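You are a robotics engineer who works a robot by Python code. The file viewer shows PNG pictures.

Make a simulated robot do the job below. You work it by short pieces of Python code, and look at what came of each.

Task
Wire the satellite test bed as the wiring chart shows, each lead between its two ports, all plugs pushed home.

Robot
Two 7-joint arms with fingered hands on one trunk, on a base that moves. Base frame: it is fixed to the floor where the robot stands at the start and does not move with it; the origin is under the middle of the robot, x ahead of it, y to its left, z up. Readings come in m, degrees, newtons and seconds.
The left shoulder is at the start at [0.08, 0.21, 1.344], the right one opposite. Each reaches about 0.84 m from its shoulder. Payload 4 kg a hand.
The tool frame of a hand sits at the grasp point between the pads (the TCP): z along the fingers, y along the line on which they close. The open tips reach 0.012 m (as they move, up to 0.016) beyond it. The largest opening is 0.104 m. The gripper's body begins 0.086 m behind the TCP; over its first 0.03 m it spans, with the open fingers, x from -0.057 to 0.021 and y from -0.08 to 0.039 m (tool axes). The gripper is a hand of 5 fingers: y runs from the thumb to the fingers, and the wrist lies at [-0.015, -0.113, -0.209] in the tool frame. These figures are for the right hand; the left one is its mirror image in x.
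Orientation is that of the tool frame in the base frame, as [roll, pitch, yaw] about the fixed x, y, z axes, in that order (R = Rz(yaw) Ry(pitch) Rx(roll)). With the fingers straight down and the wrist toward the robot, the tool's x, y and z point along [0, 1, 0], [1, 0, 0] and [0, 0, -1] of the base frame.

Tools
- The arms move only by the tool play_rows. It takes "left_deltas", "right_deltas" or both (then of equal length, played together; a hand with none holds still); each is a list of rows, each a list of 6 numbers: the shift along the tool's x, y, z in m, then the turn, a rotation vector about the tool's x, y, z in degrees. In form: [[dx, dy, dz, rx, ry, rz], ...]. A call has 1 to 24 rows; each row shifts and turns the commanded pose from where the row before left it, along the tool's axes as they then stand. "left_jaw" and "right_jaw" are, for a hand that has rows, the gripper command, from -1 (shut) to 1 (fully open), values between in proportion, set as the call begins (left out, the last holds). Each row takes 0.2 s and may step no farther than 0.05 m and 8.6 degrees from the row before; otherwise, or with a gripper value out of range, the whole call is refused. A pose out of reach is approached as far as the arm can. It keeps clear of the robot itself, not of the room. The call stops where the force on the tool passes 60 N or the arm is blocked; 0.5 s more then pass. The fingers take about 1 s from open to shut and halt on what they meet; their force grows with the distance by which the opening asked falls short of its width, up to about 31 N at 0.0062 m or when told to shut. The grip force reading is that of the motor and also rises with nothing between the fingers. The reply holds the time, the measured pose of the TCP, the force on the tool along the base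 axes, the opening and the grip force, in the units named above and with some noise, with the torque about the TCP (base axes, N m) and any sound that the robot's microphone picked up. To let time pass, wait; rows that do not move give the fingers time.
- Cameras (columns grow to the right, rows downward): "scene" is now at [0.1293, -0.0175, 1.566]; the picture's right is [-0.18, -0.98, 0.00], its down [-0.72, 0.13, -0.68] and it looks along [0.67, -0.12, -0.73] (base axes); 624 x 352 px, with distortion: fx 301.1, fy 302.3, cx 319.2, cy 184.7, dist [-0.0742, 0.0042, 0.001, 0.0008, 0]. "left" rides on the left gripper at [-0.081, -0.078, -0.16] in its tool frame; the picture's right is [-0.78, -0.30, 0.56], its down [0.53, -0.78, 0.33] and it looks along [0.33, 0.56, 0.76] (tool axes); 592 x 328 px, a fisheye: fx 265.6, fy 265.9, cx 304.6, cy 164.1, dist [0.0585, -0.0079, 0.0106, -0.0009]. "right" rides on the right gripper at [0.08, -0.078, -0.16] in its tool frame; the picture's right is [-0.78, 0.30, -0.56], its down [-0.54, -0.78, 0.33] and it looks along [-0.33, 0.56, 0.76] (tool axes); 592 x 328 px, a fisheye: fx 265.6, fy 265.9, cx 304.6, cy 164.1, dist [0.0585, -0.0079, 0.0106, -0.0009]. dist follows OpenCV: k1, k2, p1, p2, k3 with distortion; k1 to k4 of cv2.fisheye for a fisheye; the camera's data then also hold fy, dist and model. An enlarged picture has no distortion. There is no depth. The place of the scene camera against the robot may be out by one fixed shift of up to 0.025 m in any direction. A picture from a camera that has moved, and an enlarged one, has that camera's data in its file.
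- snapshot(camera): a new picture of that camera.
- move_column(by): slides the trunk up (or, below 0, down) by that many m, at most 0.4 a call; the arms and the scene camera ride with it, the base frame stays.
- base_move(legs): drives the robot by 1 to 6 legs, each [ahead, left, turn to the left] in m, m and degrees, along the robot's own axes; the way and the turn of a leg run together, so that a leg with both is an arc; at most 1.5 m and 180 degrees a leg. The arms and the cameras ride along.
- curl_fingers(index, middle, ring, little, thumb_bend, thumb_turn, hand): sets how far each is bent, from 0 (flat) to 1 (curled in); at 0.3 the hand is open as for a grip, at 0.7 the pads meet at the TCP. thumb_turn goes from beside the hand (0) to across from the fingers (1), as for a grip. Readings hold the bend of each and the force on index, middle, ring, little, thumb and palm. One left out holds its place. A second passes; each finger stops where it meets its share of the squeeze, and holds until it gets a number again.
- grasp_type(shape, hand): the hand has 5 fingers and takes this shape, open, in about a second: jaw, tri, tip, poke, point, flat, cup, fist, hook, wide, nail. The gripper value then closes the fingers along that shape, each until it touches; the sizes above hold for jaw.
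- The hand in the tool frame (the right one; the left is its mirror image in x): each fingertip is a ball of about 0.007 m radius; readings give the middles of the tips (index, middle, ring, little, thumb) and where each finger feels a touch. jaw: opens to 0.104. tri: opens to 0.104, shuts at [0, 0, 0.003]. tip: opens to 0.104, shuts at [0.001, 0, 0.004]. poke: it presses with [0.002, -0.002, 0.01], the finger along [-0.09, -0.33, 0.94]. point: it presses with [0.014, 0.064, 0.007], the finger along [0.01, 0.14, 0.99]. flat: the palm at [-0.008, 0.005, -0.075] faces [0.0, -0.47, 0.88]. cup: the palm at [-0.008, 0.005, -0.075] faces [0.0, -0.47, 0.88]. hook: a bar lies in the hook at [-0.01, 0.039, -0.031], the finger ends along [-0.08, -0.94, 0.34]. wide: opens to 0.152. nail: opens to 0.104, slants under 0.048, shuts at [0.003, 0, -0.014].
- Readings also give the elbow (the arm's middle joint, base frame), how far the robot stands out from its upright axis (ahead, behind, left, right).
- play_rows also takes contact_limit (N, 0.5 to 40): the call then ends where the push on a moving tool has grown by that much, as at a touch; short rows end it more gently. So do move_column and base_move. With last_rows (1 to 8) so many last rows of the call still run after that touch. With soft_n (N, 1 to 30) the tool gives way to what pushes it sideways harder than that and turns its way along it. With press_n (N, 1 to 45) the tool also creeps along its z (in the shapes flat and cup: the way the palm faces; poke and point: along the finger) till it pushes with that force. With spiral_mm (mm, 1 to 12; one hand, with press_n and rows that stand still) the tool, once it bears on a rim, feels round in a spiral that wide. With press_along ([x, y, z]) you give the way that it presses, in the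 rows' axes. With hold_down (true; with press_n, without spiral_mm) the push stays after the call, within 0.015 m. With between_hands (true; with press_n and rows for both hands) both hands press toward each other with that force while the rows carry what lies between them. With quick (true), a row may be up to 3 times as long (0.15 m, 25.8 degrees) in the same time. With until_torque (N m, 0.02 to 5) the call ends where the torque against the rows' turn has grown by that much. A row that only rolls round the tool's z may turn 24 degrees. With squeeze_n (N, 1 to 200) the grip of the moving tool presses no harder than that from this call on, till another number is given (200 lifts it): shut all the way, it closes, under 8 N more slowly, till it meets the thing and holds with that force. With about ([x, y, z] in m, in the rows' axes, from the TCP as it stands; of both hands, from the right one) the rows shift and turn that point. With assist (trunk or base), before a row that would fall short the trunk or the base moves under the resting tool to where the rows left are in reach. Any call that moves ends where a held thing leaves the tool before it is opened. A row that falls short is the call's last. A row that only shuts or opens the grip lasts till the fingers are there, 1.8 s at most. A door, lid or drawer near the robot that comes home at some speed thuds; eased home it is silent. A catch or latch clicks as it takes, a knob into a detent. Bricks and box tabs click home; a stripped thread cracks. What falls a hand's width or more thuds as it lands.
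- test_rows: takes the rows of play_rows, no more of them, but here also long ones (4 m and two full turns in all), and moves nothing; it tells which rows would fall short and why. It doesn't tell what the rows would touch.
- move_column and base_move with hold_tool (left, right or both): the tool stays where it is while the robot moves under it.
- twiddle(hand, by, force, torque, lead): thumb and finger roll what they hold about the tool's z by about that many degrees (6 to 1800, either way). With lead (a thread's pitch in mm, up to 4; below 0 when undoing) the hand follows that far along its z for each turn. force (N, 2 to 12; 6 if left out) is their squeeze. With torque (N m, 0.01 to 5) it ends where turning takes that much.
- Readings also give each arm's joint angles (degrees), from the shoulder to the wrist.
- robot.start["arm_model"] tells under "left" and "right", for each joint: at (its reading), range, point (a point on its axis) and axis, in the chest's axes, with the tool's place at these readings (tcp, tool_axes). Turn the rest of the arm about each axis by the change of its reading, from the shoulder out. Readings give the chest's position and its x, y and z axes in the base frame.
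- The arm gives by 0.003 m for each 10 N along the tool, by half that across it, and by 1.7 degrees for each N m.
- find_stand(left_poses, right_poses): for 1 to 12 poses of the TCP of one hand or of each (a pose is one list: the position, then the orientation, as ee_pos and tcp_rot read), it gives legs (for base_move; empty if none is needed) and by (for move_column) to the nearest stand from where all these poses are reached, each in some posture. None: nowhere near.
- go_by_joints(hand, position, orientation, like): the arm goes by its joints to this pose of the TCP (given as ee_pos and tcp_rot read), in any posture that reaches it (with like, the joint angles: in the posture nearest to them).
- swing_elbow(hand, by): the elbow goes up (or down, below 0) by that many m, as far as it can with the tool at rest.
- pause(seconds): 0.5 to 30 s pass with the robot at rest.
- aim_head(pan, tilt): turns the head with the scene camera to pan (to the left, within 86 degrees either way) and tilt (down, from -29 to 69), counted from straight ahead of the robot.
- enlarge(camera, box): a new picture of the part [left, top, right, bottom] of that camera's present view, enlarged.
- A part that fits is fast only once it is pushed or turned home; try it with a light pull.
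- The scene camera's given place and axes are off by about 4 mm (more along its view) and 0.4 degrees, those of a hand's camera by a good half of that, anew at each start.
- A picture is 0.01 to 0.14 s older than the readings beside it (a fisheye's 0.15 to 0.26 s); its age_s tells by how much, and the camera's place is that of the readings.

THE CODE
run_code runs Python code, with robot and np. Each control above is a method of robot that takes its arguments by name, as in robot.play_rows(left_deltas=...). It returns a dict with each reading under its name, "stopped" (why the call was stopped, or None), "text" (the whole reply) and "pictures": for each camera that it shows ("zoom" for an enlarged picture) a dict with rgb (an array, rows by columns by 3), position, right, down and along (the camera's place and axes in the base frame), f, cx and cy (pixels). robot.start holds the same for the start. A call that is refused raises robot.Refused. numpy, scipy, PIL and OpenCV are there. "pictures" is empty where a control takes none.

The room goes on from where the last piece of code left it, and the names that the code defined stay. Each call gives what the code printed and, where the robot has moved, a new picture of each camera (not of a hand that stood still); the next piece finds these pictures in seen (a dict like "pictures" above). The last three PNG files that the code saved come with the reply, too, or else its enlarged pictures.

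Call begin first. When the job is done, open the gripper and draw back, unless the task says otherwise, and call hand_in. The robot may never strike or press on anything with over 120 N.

Request:
begin()

```text
The code runs in /workdir/runs/start0.
clock: 0.0
left_ee_pos: [0.487, 0.1596, 1.065]
left_tcp_rot: [-179.8, 0.0, 90.0]
left_force: [0.0, -0.1, 0.0]
left_ft_torque: [0.0, 0.06, 0.02]
left_opening: 0.1035
left_finger_force: 0.1
left_shape: jaw
left_bend: [0.3, 0.3, 0.3, 0.3, 0.3, 0.97]
left_finger forces: [0.0, 0.1, 0.0, 0.0, 0.0, 0.0]
left_fingertips: [[-0.0053, 0.0585, 0.0025], [0.0111, 0.0592, 0.0035], [0.0275, 0.06, -0.0008], [0.0429, 0.057, -0.0184], [0.0002, -0.0587, 0.0022]]
left_joint angles: [-3.9, 20.7, -3.5, 112.2, -3.4, -96.1, 6.1]
left_elbow: [0.1659, 0.2039, 1.056]
right_ee_pos: [0.3938, -0.2287, 1.1114]
right_tcp_rot: [-179.9, -0.1, 90.0]
right_force: [0.1, -0.1, 0.2]
right_ft_torque: [0.03, 0.03, 0.0]
right_opening: 0.1039
right_finger_force: 0.1
right_shape: jaw
right_bend: [0.3, 0.3, 0.3, 0.3, 0.3, 0.97]
right_finger forces: [0.0, 0.0, 0.1, 0.0, 0.0, 0.1]
right_fingertips: [[0.0052, 0.058, 0.0022], [-0.011, 0.0595, 0.0039], [-0.028, 0.059, 0.0], [-0.043, 0.0575, -0.0194], [0.0002, -0.0594, 0.002]]
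right_joint angles: [18.0, 17.5, -8.9, 132.9, 8.5, -113.1, -2.7]
right_elbow: [0.1497, -0.2381, 1.0539]
trunk travel left (down, up): [-0.719, 0.121]
robot x, y, heading: [-0.0025, -0.0, 0.0]
stands out: [0.563, 0.27, 0.279, 0.292]
chest position: [0.0029, 0.0012, 1.3444]
chest axes: [[1.0, 0.0, -0.002], [0.0, 1.0, 0.0002], [0.002, -0.0002, 1.0]]
head pan, tilt: [-10.1, 46.9]
at 0 s; pictures: scene, right, left
```

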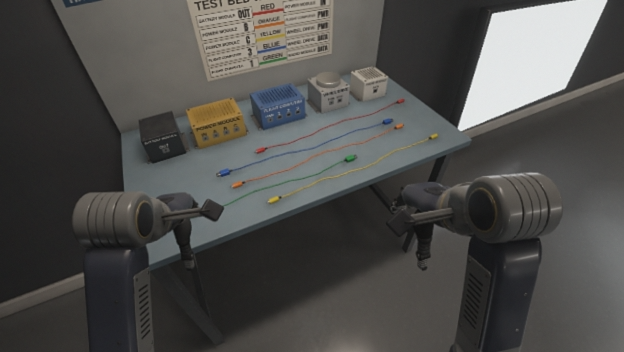

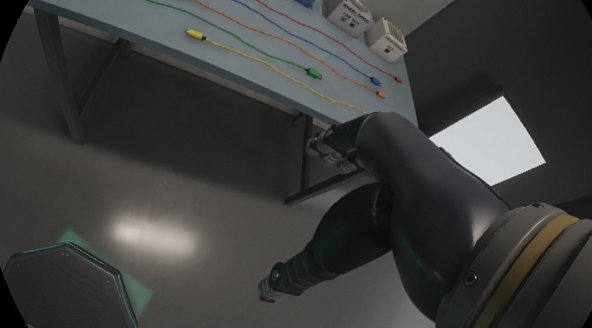

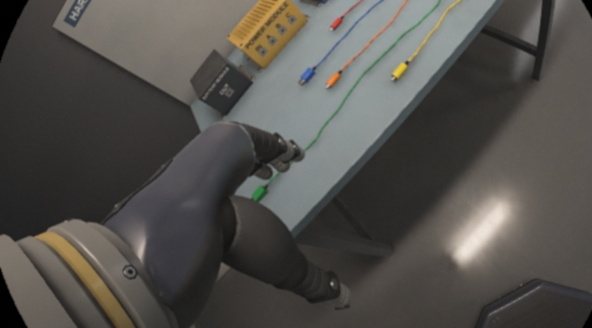

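```python
import numpy as np
from PIL import Image
print(robot.start.keys())
print({k:(v if k!='rgb' else v.shape) for k,v in robot.start['pictures']['scene'].items()})
print(robot.start['arm_model'])
r=robot.aim_head(pan=0,tilt=22)
print(r['text'])
a=robot.snapshot(camera='scene')
Image.fromarray(a['pictures']['scene']['rgb']).save('a.png')
```

```text
dict_keys(['stopped', 'text', 'clock', 'left_ee_pos', 'left_tcp_rot', 'left_force', 'left_ft_torque', 'left_opening', 'left_finger_force', 'left_shape', 'left_bend', 'left_finger forces', 'left_fingertips', 'left_joint angles', 'left_elbow', 'right_ee_pos', 'right_tcp_rot', 'right_force', 'right_ft_torque', 'right_opening', 'right_finger_force', 'right_shape', 'right_bend', 'right_finger forces', 'right_fingertips', 'right_joint angles', 'right_elbow', 'trunk travel left (down, up)', 'robot x, y, heading', 'stands out', 'chest position', 'chest axes', 'head pan, tilt', 'pictures', 'arm_model'])
{'position': array([ 0.1293, -0.0175,  1.566 ]), 'right': array([-1.760e-01, -9.844e-01,  2.000e-04]), 'down': array([-0.7203,  0.1286, -0.6816]), 'along': array([ 0.6709, -0.12  , -0.7317]), 'f': 301.1, 'cx': 319.2, 'cy': 184.7, 'fy': 302.3, 'dist': array([-0.0742,  0.0042,  0.001 ,  0.0008,  0.    ]), 'model': 'radial', 'age_s': 0.024, 'rgb': (352, 624, 3)}
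{'left': {'at': [-3.91, 20.72, -3.5, 112.16, -3.35, -96.05, 6.14], 'range': [[-107.0, 107.0], [-66.0, 124.0], [-147.0, 147.0], [2.0, 147.0], [-164.0, 164.0], [-115.0, 115.0], [-172.0, 172.0]], 'point': [[0.0771, 0.2103, 0.0702], [0.0773, 0.2103, 0.0002], [0.1092, 0.2081, -0.0839], [0.1652, 0.2055, -0.2873], [0.2212, 0.1967, -0.2072], [0.3689, 0.175, -0.0682], [0.4112, 0.175, -0.124]], 'axis': [[-0.002, 0.0002, 1.0], [-0.0681, -0.9977, 0.0001], [-0.3549, 0.0243, 0.9346], [-0.125, -0.9919, -0.0217], [-0.7243, 0.1061, -0.6813], [-0.0851, -0.9943, -0.0644], [-0.6041, 0.0, 0.7969]], 'slides': [False, False, False, False, False, False, False], 'tcp': [0.483, 0.16, -0.2771], 'tool_axes': [[-0.0001, 1.0, -0.0001], [1.0, 0.0001, 0.0029], [0.0029, -0.0001, -1.0]]}, 'right': {'at': [18.01, 17.52, -8.91, 132.86, 8.54, -113.08, -2.66], 'range': [[-107.0, 107.0], [-66.0, 124.0], [-147.0, 147.0], [2.0, 147.0], [-164.0, 164.0], [-115.0, 115.0], [-172.0, 172.0]], 'point': [[0.0771, -0.2097, 0.0703], [0.0773, -0.2097, 0.0003], [0.1032, -0.2181, -0.0855], [0.1449, -0.2348, -0.2916], [0.1754, -0.2355, -0.1984], [0.2764, -0.2441, -0.0214], [0.3187, -0.2441, -0.0772]], 'axis': [[0.002, -0.0002, -1.0], [-0.3091, -0.951, -0.0004], [0.2883, -0.0933, -0.953], [-0.165, -0.9852, 0.0465], [0.4954, -0.042, 0.8677], [-0.0366, -0.999, -0.0275], [0.6043, -0.0002, -0.7968]], 'slides': [False, False, False, False, False, False, False], 'tcp': [0.3906, -0.2292, -0.2303], 'tool_axes': [[-0.0005, 1.0, -0.0006], [1.0, 0.0005, 0.0031], [0.0031, -0.0006, -1.0]]}}
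clock: 1.3
left_ee_pos: [0.4872, 0.1595, 1.0654]
left_tcp_rot: [-179.8, 0.0, 90.0]
left_force: [0.6, 0.2, -0.2]
left_ft_torque: [-0.03, 0.01, -0.02]
left_opening: 0.1035
left_finger_force: 0.1
left_shape: jaw
left_bend: [0.3, 0.3, 0.3, 0.3, 0.3, 0.97]
left_finger forces: [0.0, 0.1, 0.0, 0.0, 0.0, 0.0]
left_fingertips: [[-0.0053, 0.0585, 0.0025], [0.0111, 0.0592, 0.0035], [0.0275, 0.06, -0.0008], [0.0429, 0.057, -0.0184], [0.0002, -0.0587, 0.0022]]
left_joint angles: [-3.9, 20.9, -3.5, 112.1, -3.4, -96.2, 6.1]
left_elbow: [0.167, 0.2036, 1.0551]
right_ee_pos: [0.394, -0.2288, 1.1119]
right_tcp_rot: [-179.9, -0.1, 90.0]
right_force: [0.8, 0.2, -0.6]
right_ft_torque: [0.01, 0.01, 0.01]
right_opening: 0.1039
right_finger_force: 0.0
right_shape: jaw
right_bend: [0.3, 0.3, 0.3, 0.3, 0.3, 0.97]
right_finger forces: [0.0, 0.0, 0.0, 0.1, 0.0, 0.0]
right_fingertips: [[0.0052, 0.058, 0.0022], [-0.011, 0.0595, 0.0039], [-0.028, 0.059, 0.0], [-0.043, 0.0575, -0.0194], [0.0002, -0.0594, 0.002]]
right_joint angles: [18.0, 17.7, -8.9, 132.8, 8.6, -113.3, -2.6]
right_elbow: [0.1464, -0.235, 1.0532]
trunk travel left (down, up): [-0.719, 0.121]
robot x, y, heading: [-0.0025, -0.0, 0.0]
stands out: [0.564, 0.27, 0.279, 0.292]
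chest position: [0.0029, 0.0012, 1.3444]
chest axes: [[1.0, 0.0, -0.002], [0.0, 1.0, 0.0002], [0.002, -0.0002, 1.0]]
head pan, tilt: [0.0, 22.1]
at 1 s; pictures: scene, a.png
```

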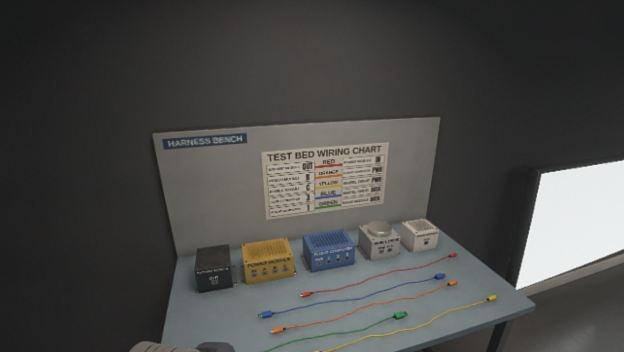

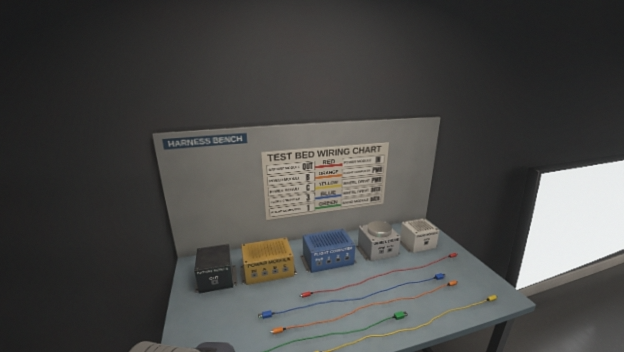

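```python
def zoom(cam,box,name):
    a=robot.enlarge(camera=cam,box=box)
    p=a['pictures']['zoom']
    Image.fromarray(p['rgb']).save(name)
    return p
p=zoom('scene',[255,135,395,225],'a.png')
print({k:(v if k!='rgb' else v.shape) for k,v in p.items()})
p=zoom('scene',[185,225,315,300],'b.png')
p=zoom('scene',[295,205,445,285],'c.png')
```

```text
{'position': array([ 1.5040e-01, -4.0000e-04,  1.6133e+00]), 'right': array([-5.e-04, -1.e+00, -2.e-04]), 'down': array([-3.776e-01,  4.000e-04, -9.260e-01]), 'along': array([ 9.260e-01, -4.000e-04, -3.776e-01]), 'f': 1168.2, 'cx': 289.3, 'cy': 193.5, 'age_s': 0.048, 'rgb': (350, 624, 3)}
at 1 s; pictures: a.png, b.png, c.png
```

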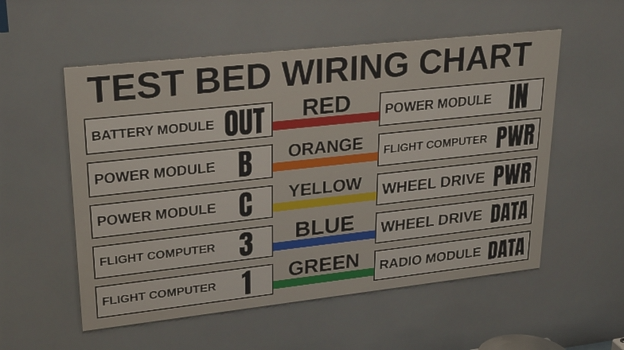

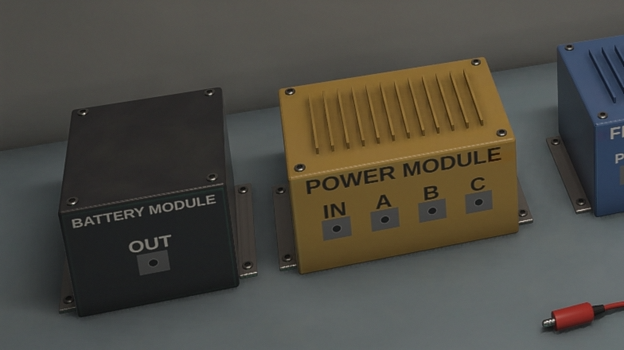

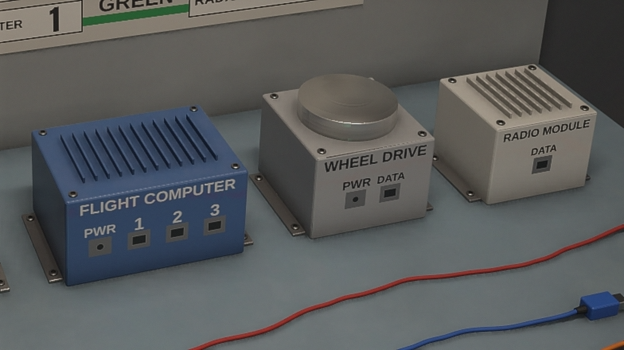

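```python
r=robot.aim_head(pan=0,tilt=42)
a=robot.snapshot(camera='scene')
S0=a['pictures']['scene']
print({k:(v if k!='rgb' else v.shape) for k,v in S0.items()})
Image.fromarray(S0['rgb']).resize((1872,1056),Image.LANCZOS).save('a.png')
p=zoom('scene',[230,150,370,230],'b.png')
p=zoom('scene',[380,110,520,200],'c.png')
```

```text
{'position': array([ 1.3620e-01, -4.0000e-04,  1.5745e+00]), 'right': array([-5.e-04, -1.e+00, -2.e-04]), 'down': array([-6.710e-01,  5.000e-04, -7.415e-01]), 'along': array([ 7.415e-01, -2.000e-04, -6.710e-01]), 'f': 301.1, 'cx': 319.2, 'cy': 184.7, 'fy': 302.3, 'dist': array([-0.0742,  0.0042,  0.001 ,  0.0008,  0.    ]), 'model': 'radial', 'age_s': 0.045, 'rgb': (352, 624, 3)}
at 3 s; pictures: scene, a.png, b.png, c.png
```

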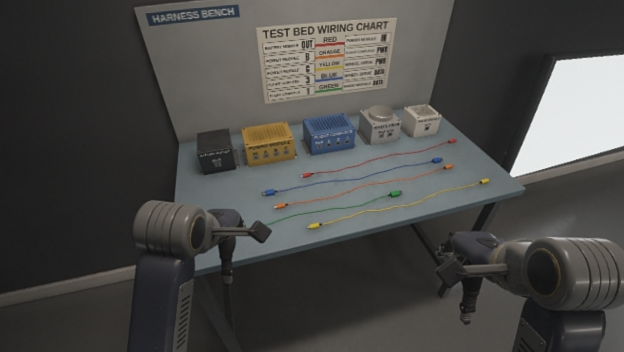

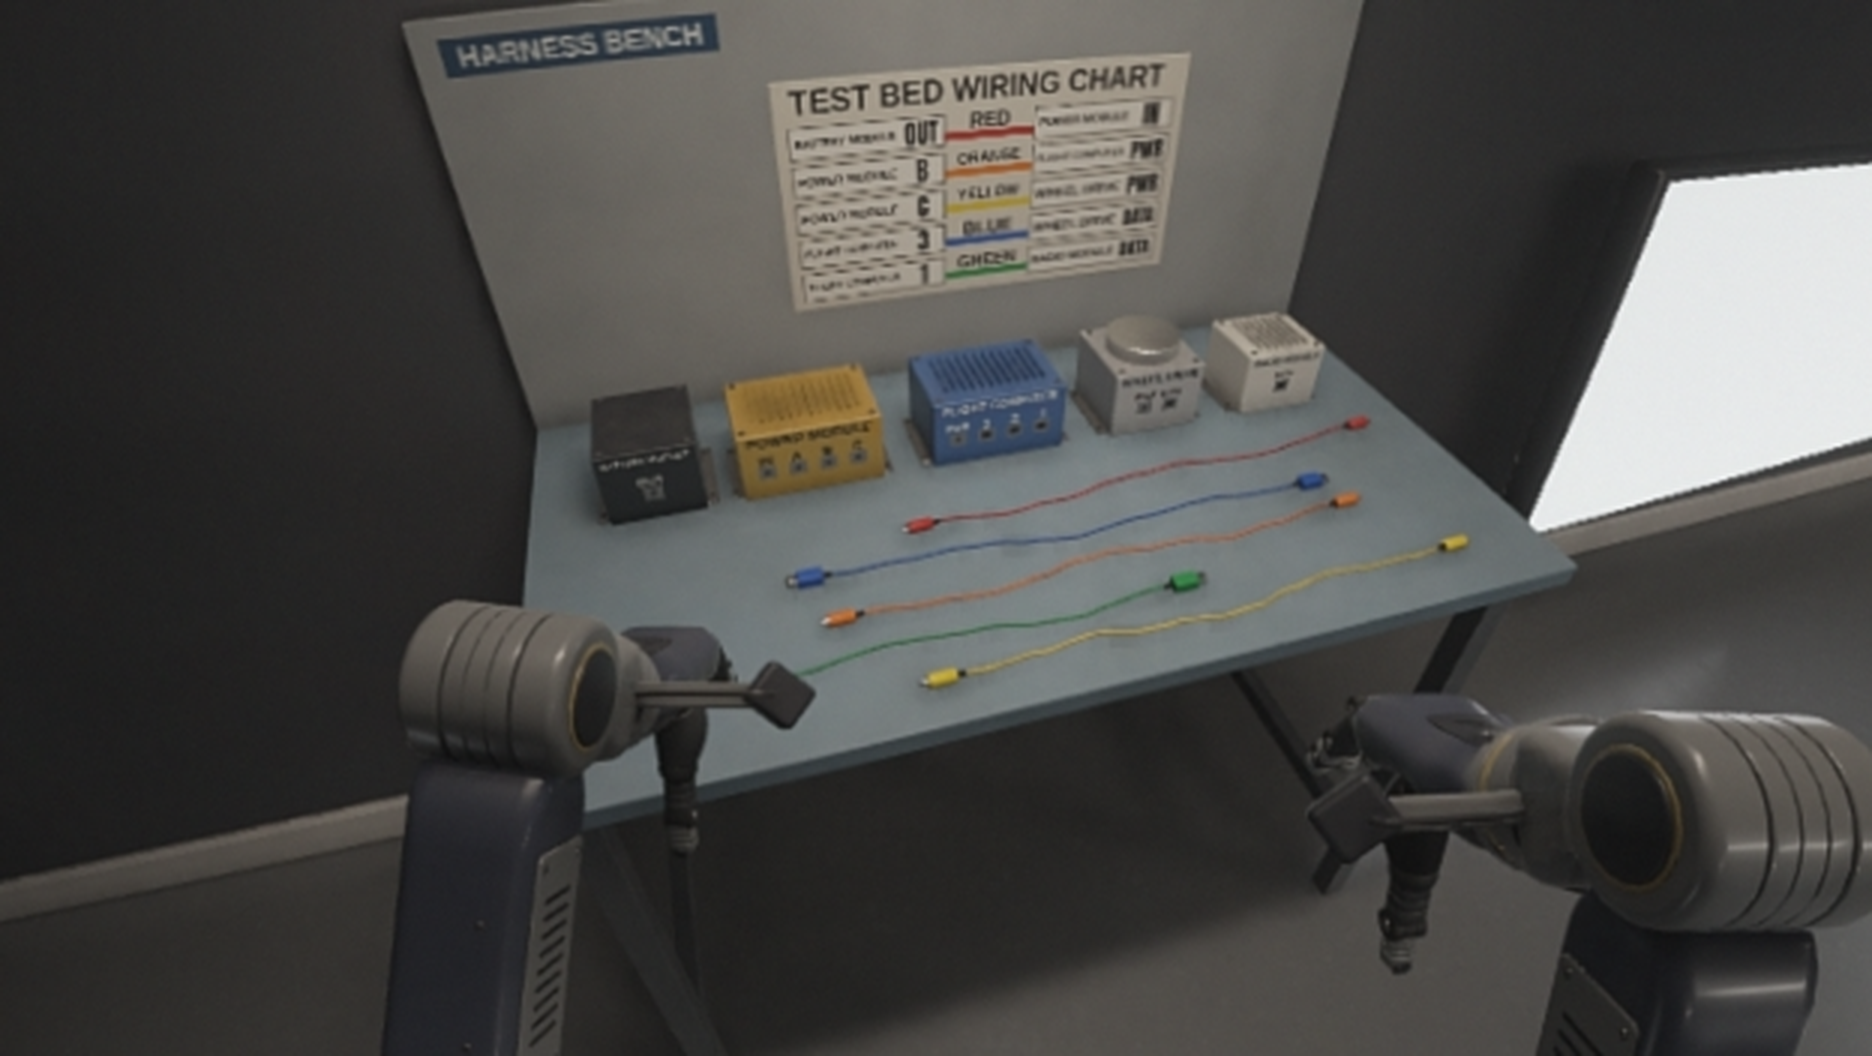

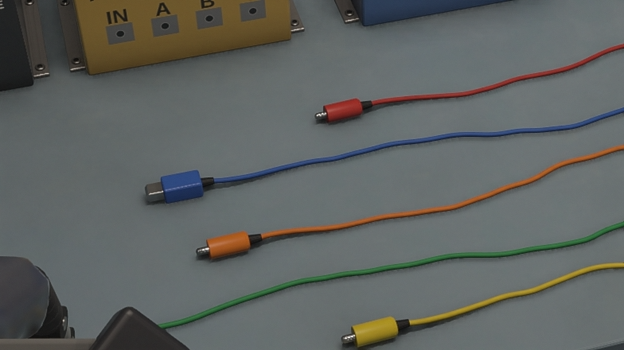

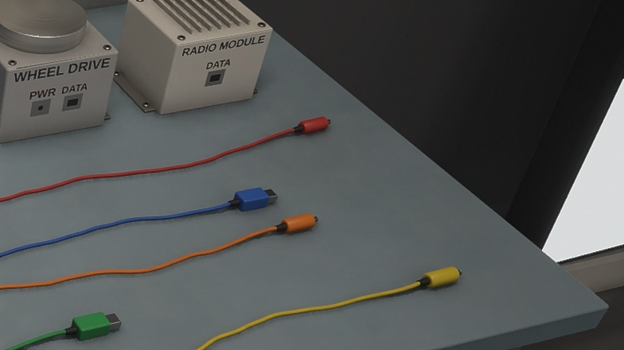

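```python
import cv2
from scipy.spatial.transform import Rotation as Rot
np.set_printoptions(precision=4,suppress=True,linewidth=160)
def K_of(p): return np.array([[p['f'],0,p['cx']],[0,p.get('fy',p['f']),p['cy']],[0,0,1.]])
def ray(p,u,v):
    K=K_of(p); pt=np.array([[[u,v]]],float)
    m=p.get('model',None)
    if m is None or 'dist' not in p: x,y=(u-K[0,2])/K[0,0],(v-K[1,2])/K[1,1]
    elif m=='radial': x,y=cv2.undistortPoints(pt,K,np.array(p['dist'],float))[0,0]
    else: x,y=cv2.fisheye.undistortPoints(pt,K,np.array(p['dist'],float))[0,0]
    d=x*np.array(p['right'])+y*np.array(p['down'])+np.array(p['along'])
    return np.array(p['position']),d/np.linalg.norm(d)
def proj(p,P):
    P=np.atleast_2d(P).astype(float)-np.array(p['position'])
    C=np.stack([P@np.array(p['right']),P@np.array(p['down']),P@np.array(p['along'])],1)
    K=K_of(p); m=p.get('model',None)
    if m is None or 'dist' not in p: o=np.stack([C[:,0]/C[:,2]*K[0,0]+K[0,2],C[:,1]/C[:,2]*K[1,1]+K[1,2]],1)
    elif m=='radial': o=cv2.projectPoints(C,np.zeros(3),np.zeros(3),K,np.array(p['dist'],float))[0][:,0]
    else: o=cv2.fisheye.projectPoints(C[None],np.zeros(3),np.zeros(3),K,np.array(p['dist'],float))[0][0]
    return o
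def onz(p,u,v,z):
    o,d=ray(p,u,v); return o+d*(z-o[2])/d[2]
def tri(rs):
    A=np.zeros((3,3));b=np.zeros(3)
    for o,d in rs:
        M=np.eye(3)-np.outer(d,d);A+=M;b+=M@o
    P=np.linalg.solve(A,b)
    return P,[float(np.linalg.norm(np.cross(P-o,d))) for o,d in rs]
L0=robot.start['pictures']['left'];R0=robot.start['pictures']['right']
print(L0.get('model'))
pts={'blueL':((808/3,578/3),(307,75),None),'orL':((842/3,618/3),(333,80),None),'yeL':((941/3,678/3),(400,70),(195,34)),'redL':((920/3,525/3),(337,22),None),
'grR':((1186/3,581/3),None,(314,73)),'blR':((1310/3,481/3),None,(375,82)),'orR':((1347/3,499/3),None,(381,95)),'redR':((1356/3,423/3),None,(398,79))}
for k,(s,l,r_) in pts.items():
    rs=[ray(S0,*s)]
    if l: rs.append(ray(L0,*l))
    if r_: rs.append(ray(R0,*r_))
    print(k,tri(rs))
```

```text
fisheye
blueL (array([0.932 , 0.1753, 0.8123]), [0.007176862870810173, 0.007176862870810163])
orL (array([0.8372, 0.1241, 0.837 ]), [0.007272625678339132, 0.007272625678339201])
yeL (array([0.7254, 0.0101, 0.8677]), [0.0074018437324952025, 0.006636441536353724, 0.003061956530319395])
redL (array([0.9658, 0.0384, 0.8629]), [0.008866159376892668, 0.008866159376892693])
grR (array([ 0.8962, -0.2679,  0.8442]), [0.00029376842823828915, 0.00029376842823820366])
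blR (array([ 1.1134, -0.4854,  0.8252]), [0.0004435038223552325, 0.0004435038223551056])
orR (array([ 1.0699, -0.5209,  0.8286]), [0.0008488814159064238, 0.0008488814159066393])
redR (array([ 1.2321, -0.5842,  0.8412]), [0.0009203762469636956, 0.0009203762469636769])
at 3 s; pictures: none, as the robot has not moved
```

```python
z=0.83
for k,(u,v) in {'frontR':(1575,565),'frontL':(585,812),'backL':(538,430),'backR':(1290,315),'batBL':(610,523),'batBR':(708,509),'pwBL':(750,499),'pwBR':(886,477),'fcBL':(933,465),'fcBR':(1063,445),'wdBL':(1114,433),'wdBR':(1198,421),'raBL':(1239,412),'raBR':(1311,400)}.items():
    print(k,onz(S0,u/3,v/3,z))
for k,(s,l,r_) in pts.items(): print(k,onz(S0,*s,z+0.008))
```

```text
frontR [ 0.9389 -0.7756  0.83  ]
frontL [0.5963 0.3532 0.83  ]
backL [1.2327 0.6209 0.83  ]
backR [ 1.588  -0.5897  0.83  ]
batBL [1.0192 0.449  0.83  ]
batBR [1.0469 0.3261 0.83  ]
pwBL [1.0675 0.2742 0.83  ]
pwBR [1.1144 0.0965 0.83  ]
fcBL [1.1414 0.0332 0.83  ]
fcBR [ 1.1889 -0.1504  0.83  ]
wdBL [ 1.219 -0.227  0.83 ]
wdBR [ 1.2509 -0.356   0.83  ]
raBL [ 1.2757 -0.4233  0.83  ]
raBR [ 1.3107 -0.5441  0.83  ]
blueL [0.9083 0.1765 0.838 ]
orL [0.8431 0.13   0.838 ]
yeL [0.7557 0.017  0.838 ]
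redL [1.0046 0.0467 0.838 ]
grR [ 0.9028 -0.2704  0.838 ]
blR [ 1.0966 -0.4766  0.838 ]
orR [ 1.0582 -0.5153  0.838 ]
redR [ 1.237  -0.5878  0.838 ]
at 3 s; pictures: none, as the robot has not moved
```

```python
TH=np.radians(16.6)
def Rz(a): return Rot.from_euler('z',a,degrees=True).as_matrix()
RT=Rz(16.6)
def T2B(p): return RT@np.array(p,float)
def B2T(p): return RT.T@np.array(p,float)
ST={'r':robot.start}
def upd(r):
    if 'left_ee_pos' in r: ST['r']=r
    return r
def pose(h,r=None):
    r=r or ST['r']
    return np.array(r[h+'_ee_pos'],float),Rot.from_euler('xyz',r[h+'_tcp_rot'],degrees=True).as_matrix()
def eul(R): return Rot.from_matrix(R).as_euler('xyz',degrees=True)
def mkrows(p0,R0,p1,R1,step=0.04,astep=7.0,n=None):
    rv=Rot.from_matrix(R0.T@R1).as_rotvec(degrees=True)
    if n is None: n=max(1,int(np.ceil(np.linalg.norm(p1-p0)/step)),int(np.ceil(np.linalg.norm(rv)/astep)))
    rows=[];R=R0.copy()
    for i in range(n):
        rows.append([float(x) for x in list(R.T@(p1-p0)/n)+list(rv/n)])
        R=R@Rot.from_rotvec(rv/n,degrees=True).as_matrix()
    return rows
def brief(r,h):
    p,R=pose(h,r)
    print(h,'T',B2T(p),'rpyT',eul(RT.T@R).round(1),'F',B2T(r[h+'_force']).round(1),'open',r[h+'_opening'],'grip',r[h+'_finger_force'],'stop',r['stopped'], 'snd' ,[ (k,v) for k,v in r.items() if 'sound' in k or 'heard' in k])
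r=upd(robot.aim_head(pan=0,tilt=69))
a=robot.snapshot(camera='scene')
Image.fromarray(a['pictures']['scene']['rgb']).resize((1248,704),Image.LANCZOS).save('a.png')
print(a.keys())
for k,(u,v) in {'a':(70,243),'b':(118,270),'c':(5,270),'d':(137,325)}.items():
    print(k,onz(R0,u,v,0.2),onz(R0,u,v,0.3))
```

```text
dict_keys(['stopped', 'text', 'taken', 'pictures'])
a [0.2499 0.1051 0.2   ] [0.2563 0.0815 0.3   ]
b [ 0.2571 -0.0923  0.2   ] [ 0.2628 -0.0975  0.3   ]
c [0.04   0.2626 0.2   ] [0.066  0.2243 0.3   ]
d [ 0.1102 -0.2375  0.2   ] [ 0.1296 -0.2292  0.3   ]
at 4 s; pictures: scene, a.png
```

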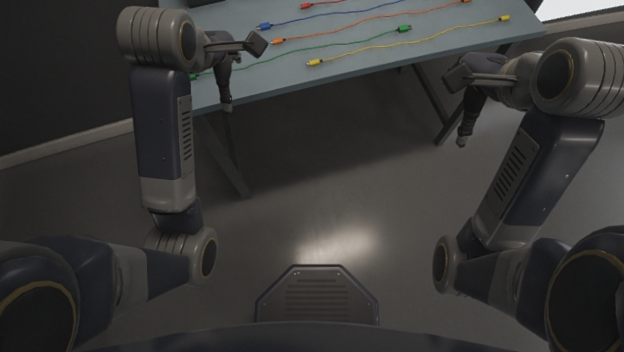

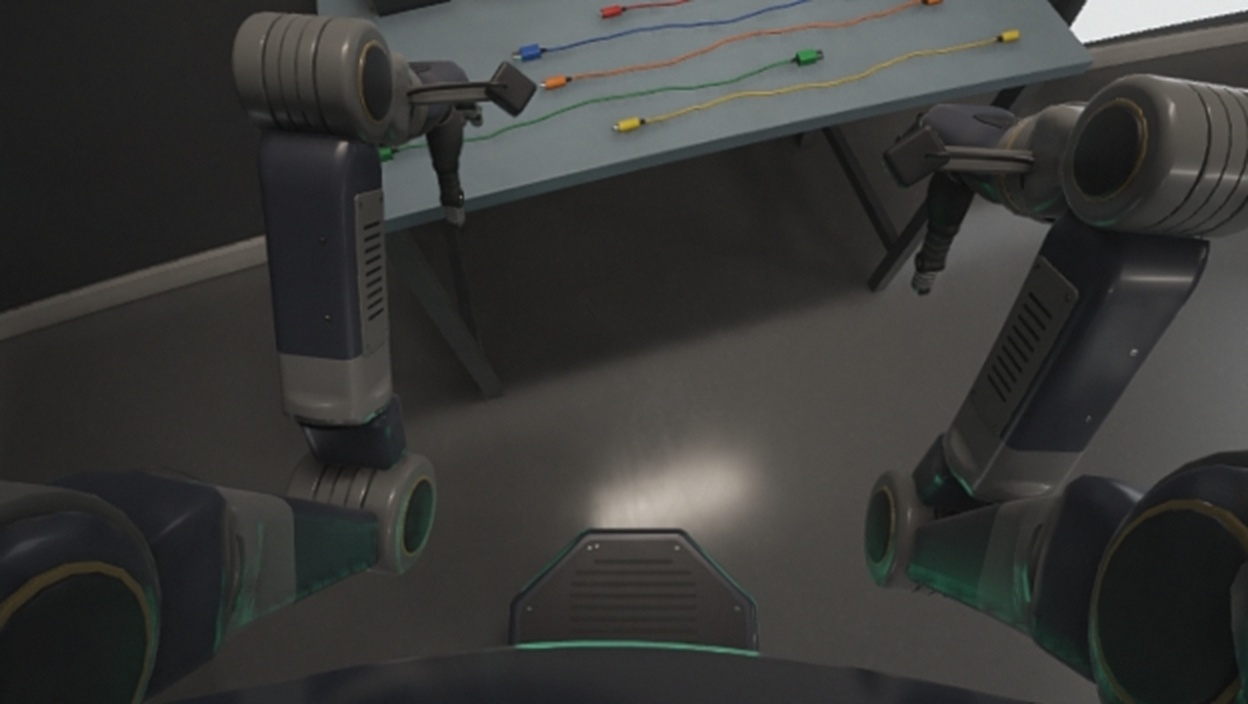

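```python
S=a['pictures']['scene']
for k,(u,v) in {'footL':(495,395),'footR':(875,290)}.items():
    print(k,B2T(onz(S,u/2,v/2,0.0)))
print('grL',B2T(onz(S,385/2,154/2,0.838)),'yeR',B2T(onz(S,1010/2,36/2,0.838)))
def basepose():
    x,y,h=ST['r']['robot x, y, heading']; p=B2T([x,y,0]); return p[0],p[1],h-16.6
def goto_base(xt,yt,ht,**kw):
    x,y,h=basepose()
    d=Rz(h).T@np.array([xt-x,yt-y,0])
    legs=[]
    if np.hypot(d[0],d[1])>0.003: legs.append([float(d[0]),float(d[1]),0.0])
    if abs(ht-h)>0.3: legs.append([0.0,0.0,float(ht-h)])
    if not legs: return ST['r']
    r=upd(robot.base_move(legs=legs,**kw))
    print('base',np.round(basepose(),3),r['stopped'])
    return r
goto_base(0.0,0,0)
goto_base(0.2,-0.39,0)
r=upd(robot.aim_head(pan=0,tilt=50))
print(r['text'])
```

```text
footL [0.7039 0.194  0.    ]
footR [ 0.7035 -0.9303  0.    ]
grL [0.7872 0.1568 0.838 ] yeR [ 0.7518 -0.8813  0.838 ]
base [-0.002 -0.001 -0.2  ] None
base [ 0.204 -0.388 -0.3  ] None
clock: 9.7
left_ee_pos: [0.7276, -0.0236, 1.0655]
left_tcp_rot: [-180.0, 0.0, 106.6]
left_force: [0.2, 0.0, -1.0]
left_ft_torque: [0.01, 0.01, -0.04]
left_opening: 0.1035
left_finger_force: 0.0
left_shape: jaw
left_bend: [0.3, 0.3, 0.3, 0.3, 0.3, 0.97]
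left_finger forces: [0.1, 0.0, 0.0, 0.0, 0.0, 0.1]
left_fingertips: [[-0.0053, 0.0585, 0.0025], [0.0111, 0.0592, 0.0035], [0.0275, 0.06, -0.0008], [0.0429, 0.057, -0.0184], [0.0002, -0.0587, 0.0022]]
left_joint angles: [-3.9, 20.8, -3.5, 112.1, -3.4, -96.1, 6.1]
left_elbow: [0.4055, -0.0726, 1.0566]
right_ee_pos: [0.7501, -0.4228, 1.1124]
right_tcp_rot: [-179.9, 0.0, 106.6]
right_force: [0.3, -0.1, -0.8]
right_ft_torque: [-0.01, -0.05, -0.01]
right_opening: 0.1039
right_finger_force: 0.0
right_shape: jaw
right_bend: [0.3, 0.3, 0.3, 0.3, 0.3, 0.97]
right_finger forces: [0.0, 0.0, 0.1, 0.0, 0.0, 0.0]
right_fingertips: [[0.0052, 0.058, 0.0022], [-0.011, 0.0595, 0.0039], [-0.028, 0.059, 0.0], [-0.043, 0.0575, -0.0194], [0.0002, -0.0594, 0.002]]
right_joint angles: [18.0, 17.7, -8.9, 132.8, 8.6, -113.3, -2.6]
right_elbow: [0.5144, -0.4972, 1.0514]
trunk travel left (down, up): [-0.719, 0.121]
robot x, y, heading: [0.3061, -0.314, 16.3]
stands out: [0.564, 0.27, 0.279, 0.292]
chest position: [0.3079, -0.3142, 1.3445]
chest axes: [[0.9586, 0.2848, -0.002], [-0.2848, 0.9586, 0.0002], [0.002, 0.0004, 1.0]]
head pan, tilt: [0.0, 50.1]
at 10 s; pictures: scene, right, left
```

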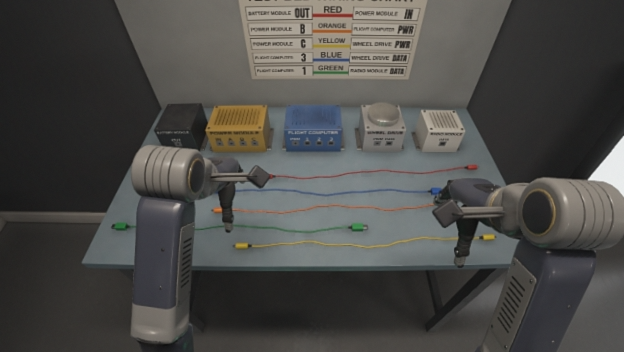

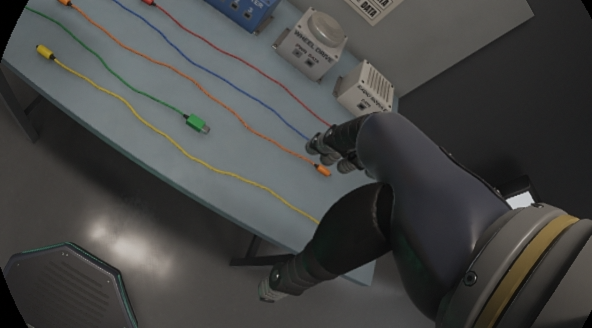

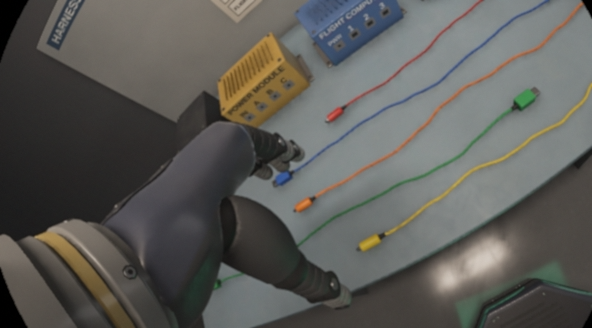

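```python
def basepose():
    r=ST['r'];x,y,h=r['robot x, y, heading']; p=B2T([x,y,0]); a=r['chest axes'][0]
    return p[0],p[1],np.degrees(np.arctan2(a[1],a[0]))-16.6
Z=[[0,0,0,0,0,0]]
for sh in ['tri','nail','tip']:
    r=upd(robot.grasp_type(shape=sh,hand='right'))
    print(sh,'open',r['right_opening'],r['right_fingertips'],r['right_bend'])
    for j in [-0.3,-0.65]:
        r=upd(robot.play_rows(right_deltas=Z*2,right_jaw=j))
        print(sh,j,r['right_opening'],r['right_fingertips'],r['right_bend'])
print(r['pictures'].keys())
p=zoom('scene',[410,150,550,290],'a.png')
```

```text
tri open 0.102 [[0.0089, 0.0573, 0.0036], [-0.0093, 0.0582, 0.0035], [-0.0251, -0.0069, -0.0507], [-0.0375, -0.0094, -0.0562], [0.0002, -0.0594, 0.002]] [0.31, 0.3, 0.92, 0.92, 0.3, 0.97]
tri -0.3 0.0367 [[0.0092, 0.0252, 0.0043], [-0.0078, 0.0249, 0.0038], [-0.0246, -0.0064, -0.0543], [-0.0356, -0.0084, -0.0626], [0.0001, -0.0258, 0.0028]] [0.56, 0.56, 0.95, 0.96, 0.56, 1.0]
tri -0.65 0.0182 [[0.0088, 0.015, 0.0047], [-0.0088, 0.0151, 0.0035], [-0.0244, -0.0081, -0.056], [-0.0371, -0.0082, -0.0622], [0.0007, -0.015, 0.0023]] [0.64, 0.64, 0.95, 0.96, 0.63, 1.0]
nail open 0.0996 [[0.0011, 0.0592, 0.0019], [-0.0086, -0.0042, -0.043], [-0.0253, -0.0068, -0.0553], [-0.0371, -0.0082, -0.0622], [-0.0003, -0.0582, 0.0024]] [0.3, 0.91, 0.95, 0.96, 0.33, 0.98]
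nail -0.3 0.037 [[0.0016, 0.0245, -0.0138], [-0.009, -0.0042, -0.0475], [-0.025, -0.0073, -0.0555], [-0.0367, -0.0086, -0.0618], [0.0023, -0.0263, -0.0144]] [0.67, 0.93, 0.95, 0.96, 0.46, 1.0]
nail -0.65 0.0172 [[0.0035, 0.0141, -0.0128], [-0.0087, -0.0037, -0.0475], [-0.025, -0.0073, -0.0555], [-0.0367, -0.0086, -0.0618], [0.0031, -0.0165, -0.0167]] [0.73, 0.93, 0.95, 0.96, 0.5, 1.0]
tip open 0.0921 [[0.0001, 0.0574, 0.0029], [-0.0088, -0.0038, -0.0469], [-0.025, -0.0073, -0.0555], [-0.0359, -0.0079, -0.0612], [0.0017, -0.0582, 0.0022]] [0.32, 0.93, 0.95, 0.96, 0.34, 0.98]
tip -0.3 0.0356 [[0.0001, 0.0254, 0.0044], [-0.0088, -0.0038, -0.0469], [-0.0252, -0.0071, -0.0547], [-0.0374, -0.0077, -0.0626], [-0.0004, -0.0265, 0.0021]] [0.55, 0.93, 0.95, 0.96, 0.56, 1.0]
tip -0.65 0.0182 [[0.0017, 0.0149, 0.0036], [-0.0088, -0.0038, -0.0469], [-0.0252, -0.0071, -0.0547], [-0.0359, -0.0088, -0.0617], [0.0008, -0.0156, 0.0024]] [0.64, 0.93, 0.95, 0.96, 0.63, 1.0]
dict_keys([])
at 22 s; pictures: scene, right, a.png
```

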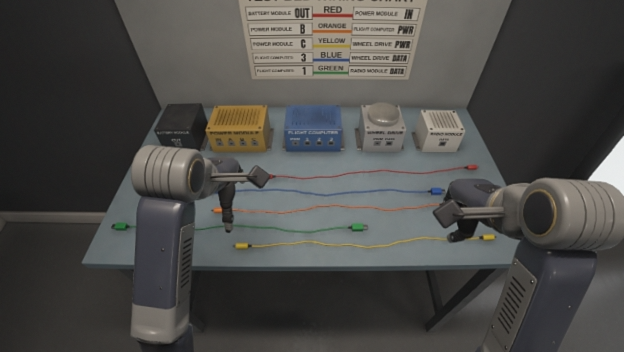

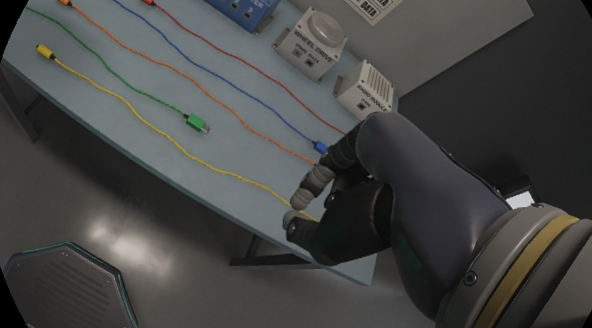

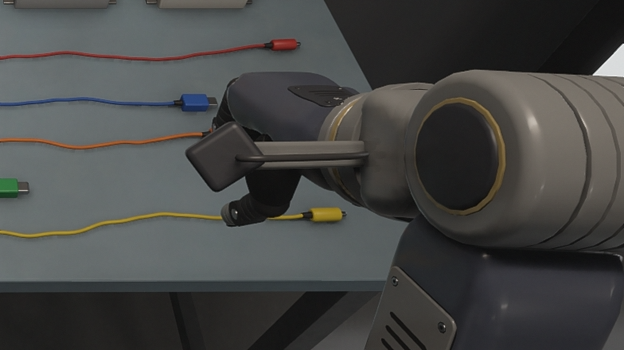

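```python
from scipy.optimize import least_squares
AM=robot.start['arm_model']
def fk(h,q):
    m=AM[h]; R=np.eye(3); t=np.zeros(3); pts_=[]
    for i in range(7):
        pt=np.array(m['point'][i]); ax=np.array(m['axis'][i]); ax=ax/np.linalg.norm(ax)
        pts_.append(R@pt+t)
        Ri=Rot.from_rotvec(ax*np.radians(q[i]-m['at'][i])).as_matrix()
        t=t+R@(pt-Ri@pt); R=R@Ri
    return R@np.array(m['tcp'])+t, R@np.array(m['tool_axes']).T, pts_
def ik(h,p,R,q0=None,w=0.002):
    m=AM[h]; rg=np.array(m['range']); q0=np.array(m['at'] if q0 is None else q0,float)
    mid=rg.mean(1);half=(rg[:,1]-rg[:,0])/2
    def f(q):
        a,b,_=fk(h,q)
        return np.r_[(a-p)*10,Rot.from_matrix(b@R.T).as_rotvec(),w*((q-mid)/half)**3*5]
    s=least_squares(f,np.clip(q0,rg[:,0]+1,rg[:,1]-1),bounds=(rg[:,0],rg[:,1]))
    a,b,P=fk(h,s.x)
    return s.x,np.linalg.norm(a-p),np.degrees(Rot.from_matrix(b@R.T).magnitude()),P[3]
def Rtool(h,nose_deg=0,lean=0):
    # table frame; nose direction angle about z; lean: hand leans back (wrist away from nose)
    if h=='right': R=np.array([[1,0,0],[0,-1,0],[0,0,-1.]]).T
    else: R=np.array([[-1,0,0],[0,1,0],[0,0,-1.]]).T
    return Rz(nose_deg)@Rot.from_euler('y',-lean,degrees=True).as_matrix()@R
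print(Rtool('right',0,20))
for lean in [0,20]:
  for dx in [0.5,0.6]:
    for dy in [-0.4,-0.3,-0.2,-0.1,0,0.1]:
        q,e,ea,el=ik('right',np.array([dx,dy,0.87-1.344]),Rtool('right',0,lean))
        print(lean,dx,dy,q.round(0),round(e,4),round(ea,1),el.round(2))
```

```text
[[ 0.9397  0.      0.342 ]
 [ 0.     -1.      0.    ]
 [ 0.342   0.     -0.9397]]
0 0.5 -0.4 [-24.  39.  69.  62. -71. -64.  68.] 0.0 0.0 [ 0.24 -0.12 -0.24]
0 0.5 -0.3 [-41.  41.  75.  64. -78. -69.  79.] 0.0 0.0 [ 0.21 -0.07 -0.23]
0 0.5 -0.2 [-52.  46.  78.  59. -85. -75.  92.] 0.0 0.0 [ 0.19 -0.03 -0.21]
0 0.5 -0.1 [-55.  52.  77.  47. -90. -81. 106.] 0.0 0.0 [ 0.19 -0.01 -0.19]
0 0.5 0 [-49.  58.  66.  20. -88. -89. 126.] 0.0 0.0 [ 0.23 -0.01 -0.16]
0 0.5 0.1 [-47.  64.  43.   2. -67. -84. 140.] 0.0071 9.4 [ 0.25 -0.01 -0.14]
0 0.6 -0.4 [ -1.  53.  43.  24. -74. -66.  88.] 0.0 0.0 [ 0.31 -0.19 -0.19]
0 0.6 -0.3 [-15.  53.  52.  28. -80. -72.  95.] 0.0 0.0 [ 0.3  -0.14 -0.19]
0 0.6 -0.2 [-22.  57.  50.  18. -81. -78. 108.] 0.0 0.0 [ 0.3  -0.11 -0.17]
0 0.6 -0.1 [-24.  63.  26.   2. -60. -80. 123.] 0.0025 3.3 [ 0.31 -0.1  -0.15]
0 0.6 0 [-31.  64. -59.   2.  28. -76. 131.] 0.0097 12.2 [ 0.31 -0.09 -0.14]
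0 0.6 0.1 [-38.  65. -71.   2.  42. -68. 137.] 0.0202 23.6 [ 0.3  -0.06 -0.13]
20 0.5 -0.4 [-32.  21.  62.  76. -48. -56.  80.] 0.0 0.0 [ 0.15 -0.14 -0.28]
20 0.5 -0.3 [-52.  19.  64.  78. -54. -65.  96.] 0.0 0.0 [ 0.12 -0.13 -0.29]
20 0.5 -0.2 [-64.  25.  65.  73. -63. -72. 108.] 0.0 0.0 [ 0.11 -0.09 -0.27]
20 0.5 -0.1 [-69.  37.  68.  62. -76. -75. 119.] 0.0 0.0 [ 0.12 -0.04 -0.24]
20 0.5 0 [-66.  47.  64.  42. -86. -79. 134.] 0.0 0.0 [ 0.15 -0.01 -0.21]
20 0.5 0.1 [-52.  61.  29.   2. -64. -83. 158.] 0.0018 2.4 [ 0.23 -0.   -0.16]
20 0.6 -0.4 [-14.  39.  53.  50. -65. -50.  87.] 0.0 0.0 [ 0.25 -0.15 -0.24]
20 0.6 -0.3 [-29.  39.  58.  52. -72. -56.  99.] 0.0 0.0 [ 0.23 -0.11 -0.24]
20 0.6 -0.2 [-39.  43.  58.  47. -79. -63. 112.] 0.0 0.0 [ 0.22 -0.07 -0.23]
20 0.6 -0.1 [-41.  49.  52.  32. -83. -71. 127.] 0.0 0.0 [ 0.23 -0.05 -0.2 ]
20 0.6 0 [-37.  61.  20.   2. -61. -74. 147.] 0.0024 2.9 [ 0.28 -0.05 -0.16]
20 0.6 0.1 [-42.  63. -57.   2.  17. -67. 152.] 0.0136 15.4 [ 0.28 -0.05 -0.15]
at 22 s; pictures: none, as the robot has not moved
```

```python
def poseT(h,r=None):
    p,R=pose(h,r); return RT.T@p,RT.T@R
def move(h,p=None,R=None,step=0.04,astep=7.0,jaw=None,settle=0,quiet=False,test=True,**kw):
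    p0,R0=poseT(h)
    p=p0 if p is None else np.array(p,float); R=R0 if R is None else R
    rows=mkrows(p0,R0,p,R,step,astep)+Z*settle
    if test and len(rows)<=24 and (np.linalg.norm(p-p0)>0.03 or Rot.from_matrix(R0.T@R).magnitude()>0.1):
        t=robot.test_rows(**{h+'_deltas':rows})
        ST['test']=t
        if 'short' in t['text'] and 'no row' not in t['text'].lower(): print('TEST:',t['text'])
    for i in range(0,len(rows),24):
        k={h+'_deltas':rows[i:i+24]}
        if jaw is not None: k[h+'_jaw']=jaw
        r=upd(robot.play_rows(**k,**kw))
        if r['stopped']: break
    if not quiet: brief(r,h)
    return r
def snap(cam): return robot.snapshot(camera=cam)['pictures'][cam]
def toT(p):
    q=dict(p)
    for k in ['position','right','down','along']: q[k]=RT.T@np.array(p[k],float)
    return q
upd(robot.grasp_type(shape='tri',hand='right'));upd(robot.grasp_type(shape='tri',hand='left'))
upd(robot.play_rows(right_deltas=Z*2,left_deltas=Z*2,right_jaw=-0.3,left_jaw=-0.3))
print(robot.test_rows(right_deltas=[[0,0.1,0,0,0,0]]))
print(robot.test_rows(right_deltas=[[0,0.6,0,0,0,0]]))
goto_base(0.42,-0.39,0)
brief(ST['r'],'left');brief(ST['r'],'right')
```

```text
{'stopped': None, 'text': 'every row is in reach\nright fingertips at the last pose, as now bent (base frame): [[0.865, -0.379, 1.109], [0.871, -0.396, 1.109], [0.844, -0.42, 1.168], [0.847, -0.431, 1.175], [0.819, -0.402, 1.11]]', 'every row is in reach': '', 'right fingertips at the last pose, as now bent (base frame)': [[0.865, -0.379, 1.109], [0.871, -0.396, 1.109], [0.844, -0.42, 1.168], [0.847, -0.431, 1.175], [0.819, -0.402, 1.11]], 'pictures': {}}
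{'stopped': None, 'text': 'right hand would fall short: row 1 (row 1: joint 4 at its end (1 is at the shoulder); short by 0.201 m and 0.0 degrees; no clear posture reaches the last pose from here; it does with the base 0.3 m ahead and 0.0 to the left; with assist the robot looks for a place from which the rows are in reach)\nright fingertips at the last pose, as now bent (base frame): [[1.345, -0.236, 1.108], [1.35, -0.253, 1.108], [1.324, -0.278, 1.167], [1.326, -0.289, 1.174], [1.298, -0.259, 1.109]]', 'right hand would fall short': 'row 1 (row 1: joint 4 at its end (1 is at the shoulder); short by 0.201 m and 0.0 degrees; no clear posture reaches the last pose from here; it does with the base 0.3 m ahead and 0.0 to the left; with assist the robot looks for a place from which the rows are in reach)', 'right fingertips at the last pose, as now bent (base frame)': [[1.345, -0.236, 1.108], [1.35, -0.253, 1.108], [1.324, -0.278, 1.167], [1.326, -0.289, 1.174], [1.298, -0.259, 1.109]], 'pictures': {}}
base [ 0.414 -0.392 -0.148] None
left T [ 0.9059 -0.2319  1.0661] rpyT [-179.9    0.    89.9] F [-0.4 -0.8 -0.7] open 0.0366 grip 0.1 stop None snd []
right T [ 0.8129 -0.621   1.1138] rpyT [-179.9    0.    89.9] F [-0.2  0.7  0.1] open 0.0363 grip 0.1 stop None snd []
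at 29 s; pictures: scene, right, left
```

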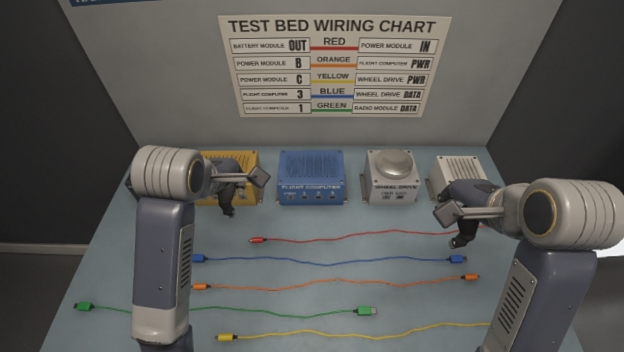

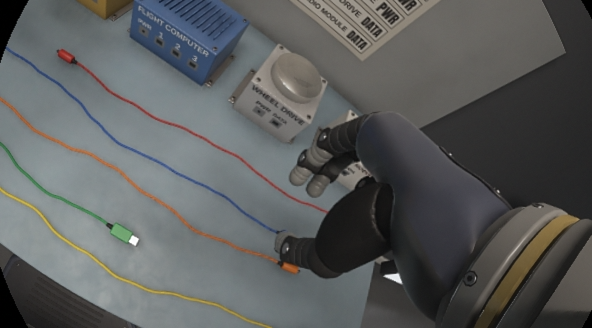

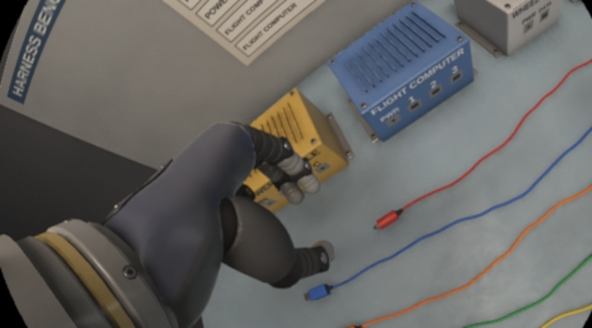

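```python
def look(cam,P,half=0.06,name=None,base=None):
    b=toT(base or snap(cam))
    c=proj(b,P)[0]
    dist=np.linalg.norm(np.array(P)-b['position'])
    H,W=b['rgb'].shape[:2]
    w=max(half/dist*b['f'],W/12); hh=w*H/W
    cx=np.clip(c[0],w,W-w); cy=np.clip(c[1],hh,H-hh)
    box=[int(round(cx-w)),int(round(cy-hh)),int(round(cx+w)),int(round(cy+hh))]
    p=toT(robot.enlarge(camera=cam,box=box)['pictures']['zoom'])
    if name: save(p,name)
    return p
def save(p,name,s=2):
    im=Image.fromarray(p['rgb']); im.resize((im.width*s,im.height*s),Image.BICUBIC).save(name)
P=[1.103,-0.39,0.875]
zl=look('left',P,0.12,'a.png');zr=look('right',P,0.12,'b.png');zs=look('scene',P,0.12,'c.png')
for z_ in (zl,zr,zs): print({k:(v if k!='rgb' else v.shape) for k,v in z_.items()})
```

```text
{'position': array([ 0.8273, -0.3135,  1.2255]), 'right': array([-0.2998, -0.7751, -0.5561]), 'down': array([-0.7757,  0.5374, -0.3309]), 'along': array([ 0.5553,  0.3321, -0.7624]), 'f': 864.2, 'cx': -120.2, 'cy': 626.3, 'age_s': 0.185, 'rgb': (592, 592, 3)}
{'position': array([ 0.7357, -0.5407,  1.2734]), 'right': array([ 0.2975, -0.7757,  0.5566]), 'down': array([-0.7776, -0.5351, -0.3302]), 'along': array([ 0.554 , -0.3346, -0.7624]), 'f': 996.8, 'cx': 834.4, 'cy': 836.2, 'age_s': 0.209, 'rgb': (592, 592, 3)}
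{'position': array([ 0.5467, -0.3916,  1.5607]), 'right': array([-0.0031, -1.    , -0.0003]), 'down': array([-0.7685,  0.0026, -0.6399]), 'along': array([ 0.6399, -0.0018, -0.7685]), 'f': 1788.9, 'cx': 319.1, 'cy': 152.5, 'age_s': 0.03, 'rgb': (350, 624, 3)}
at 29 s; pictures: a.png, b.png, c.png
```

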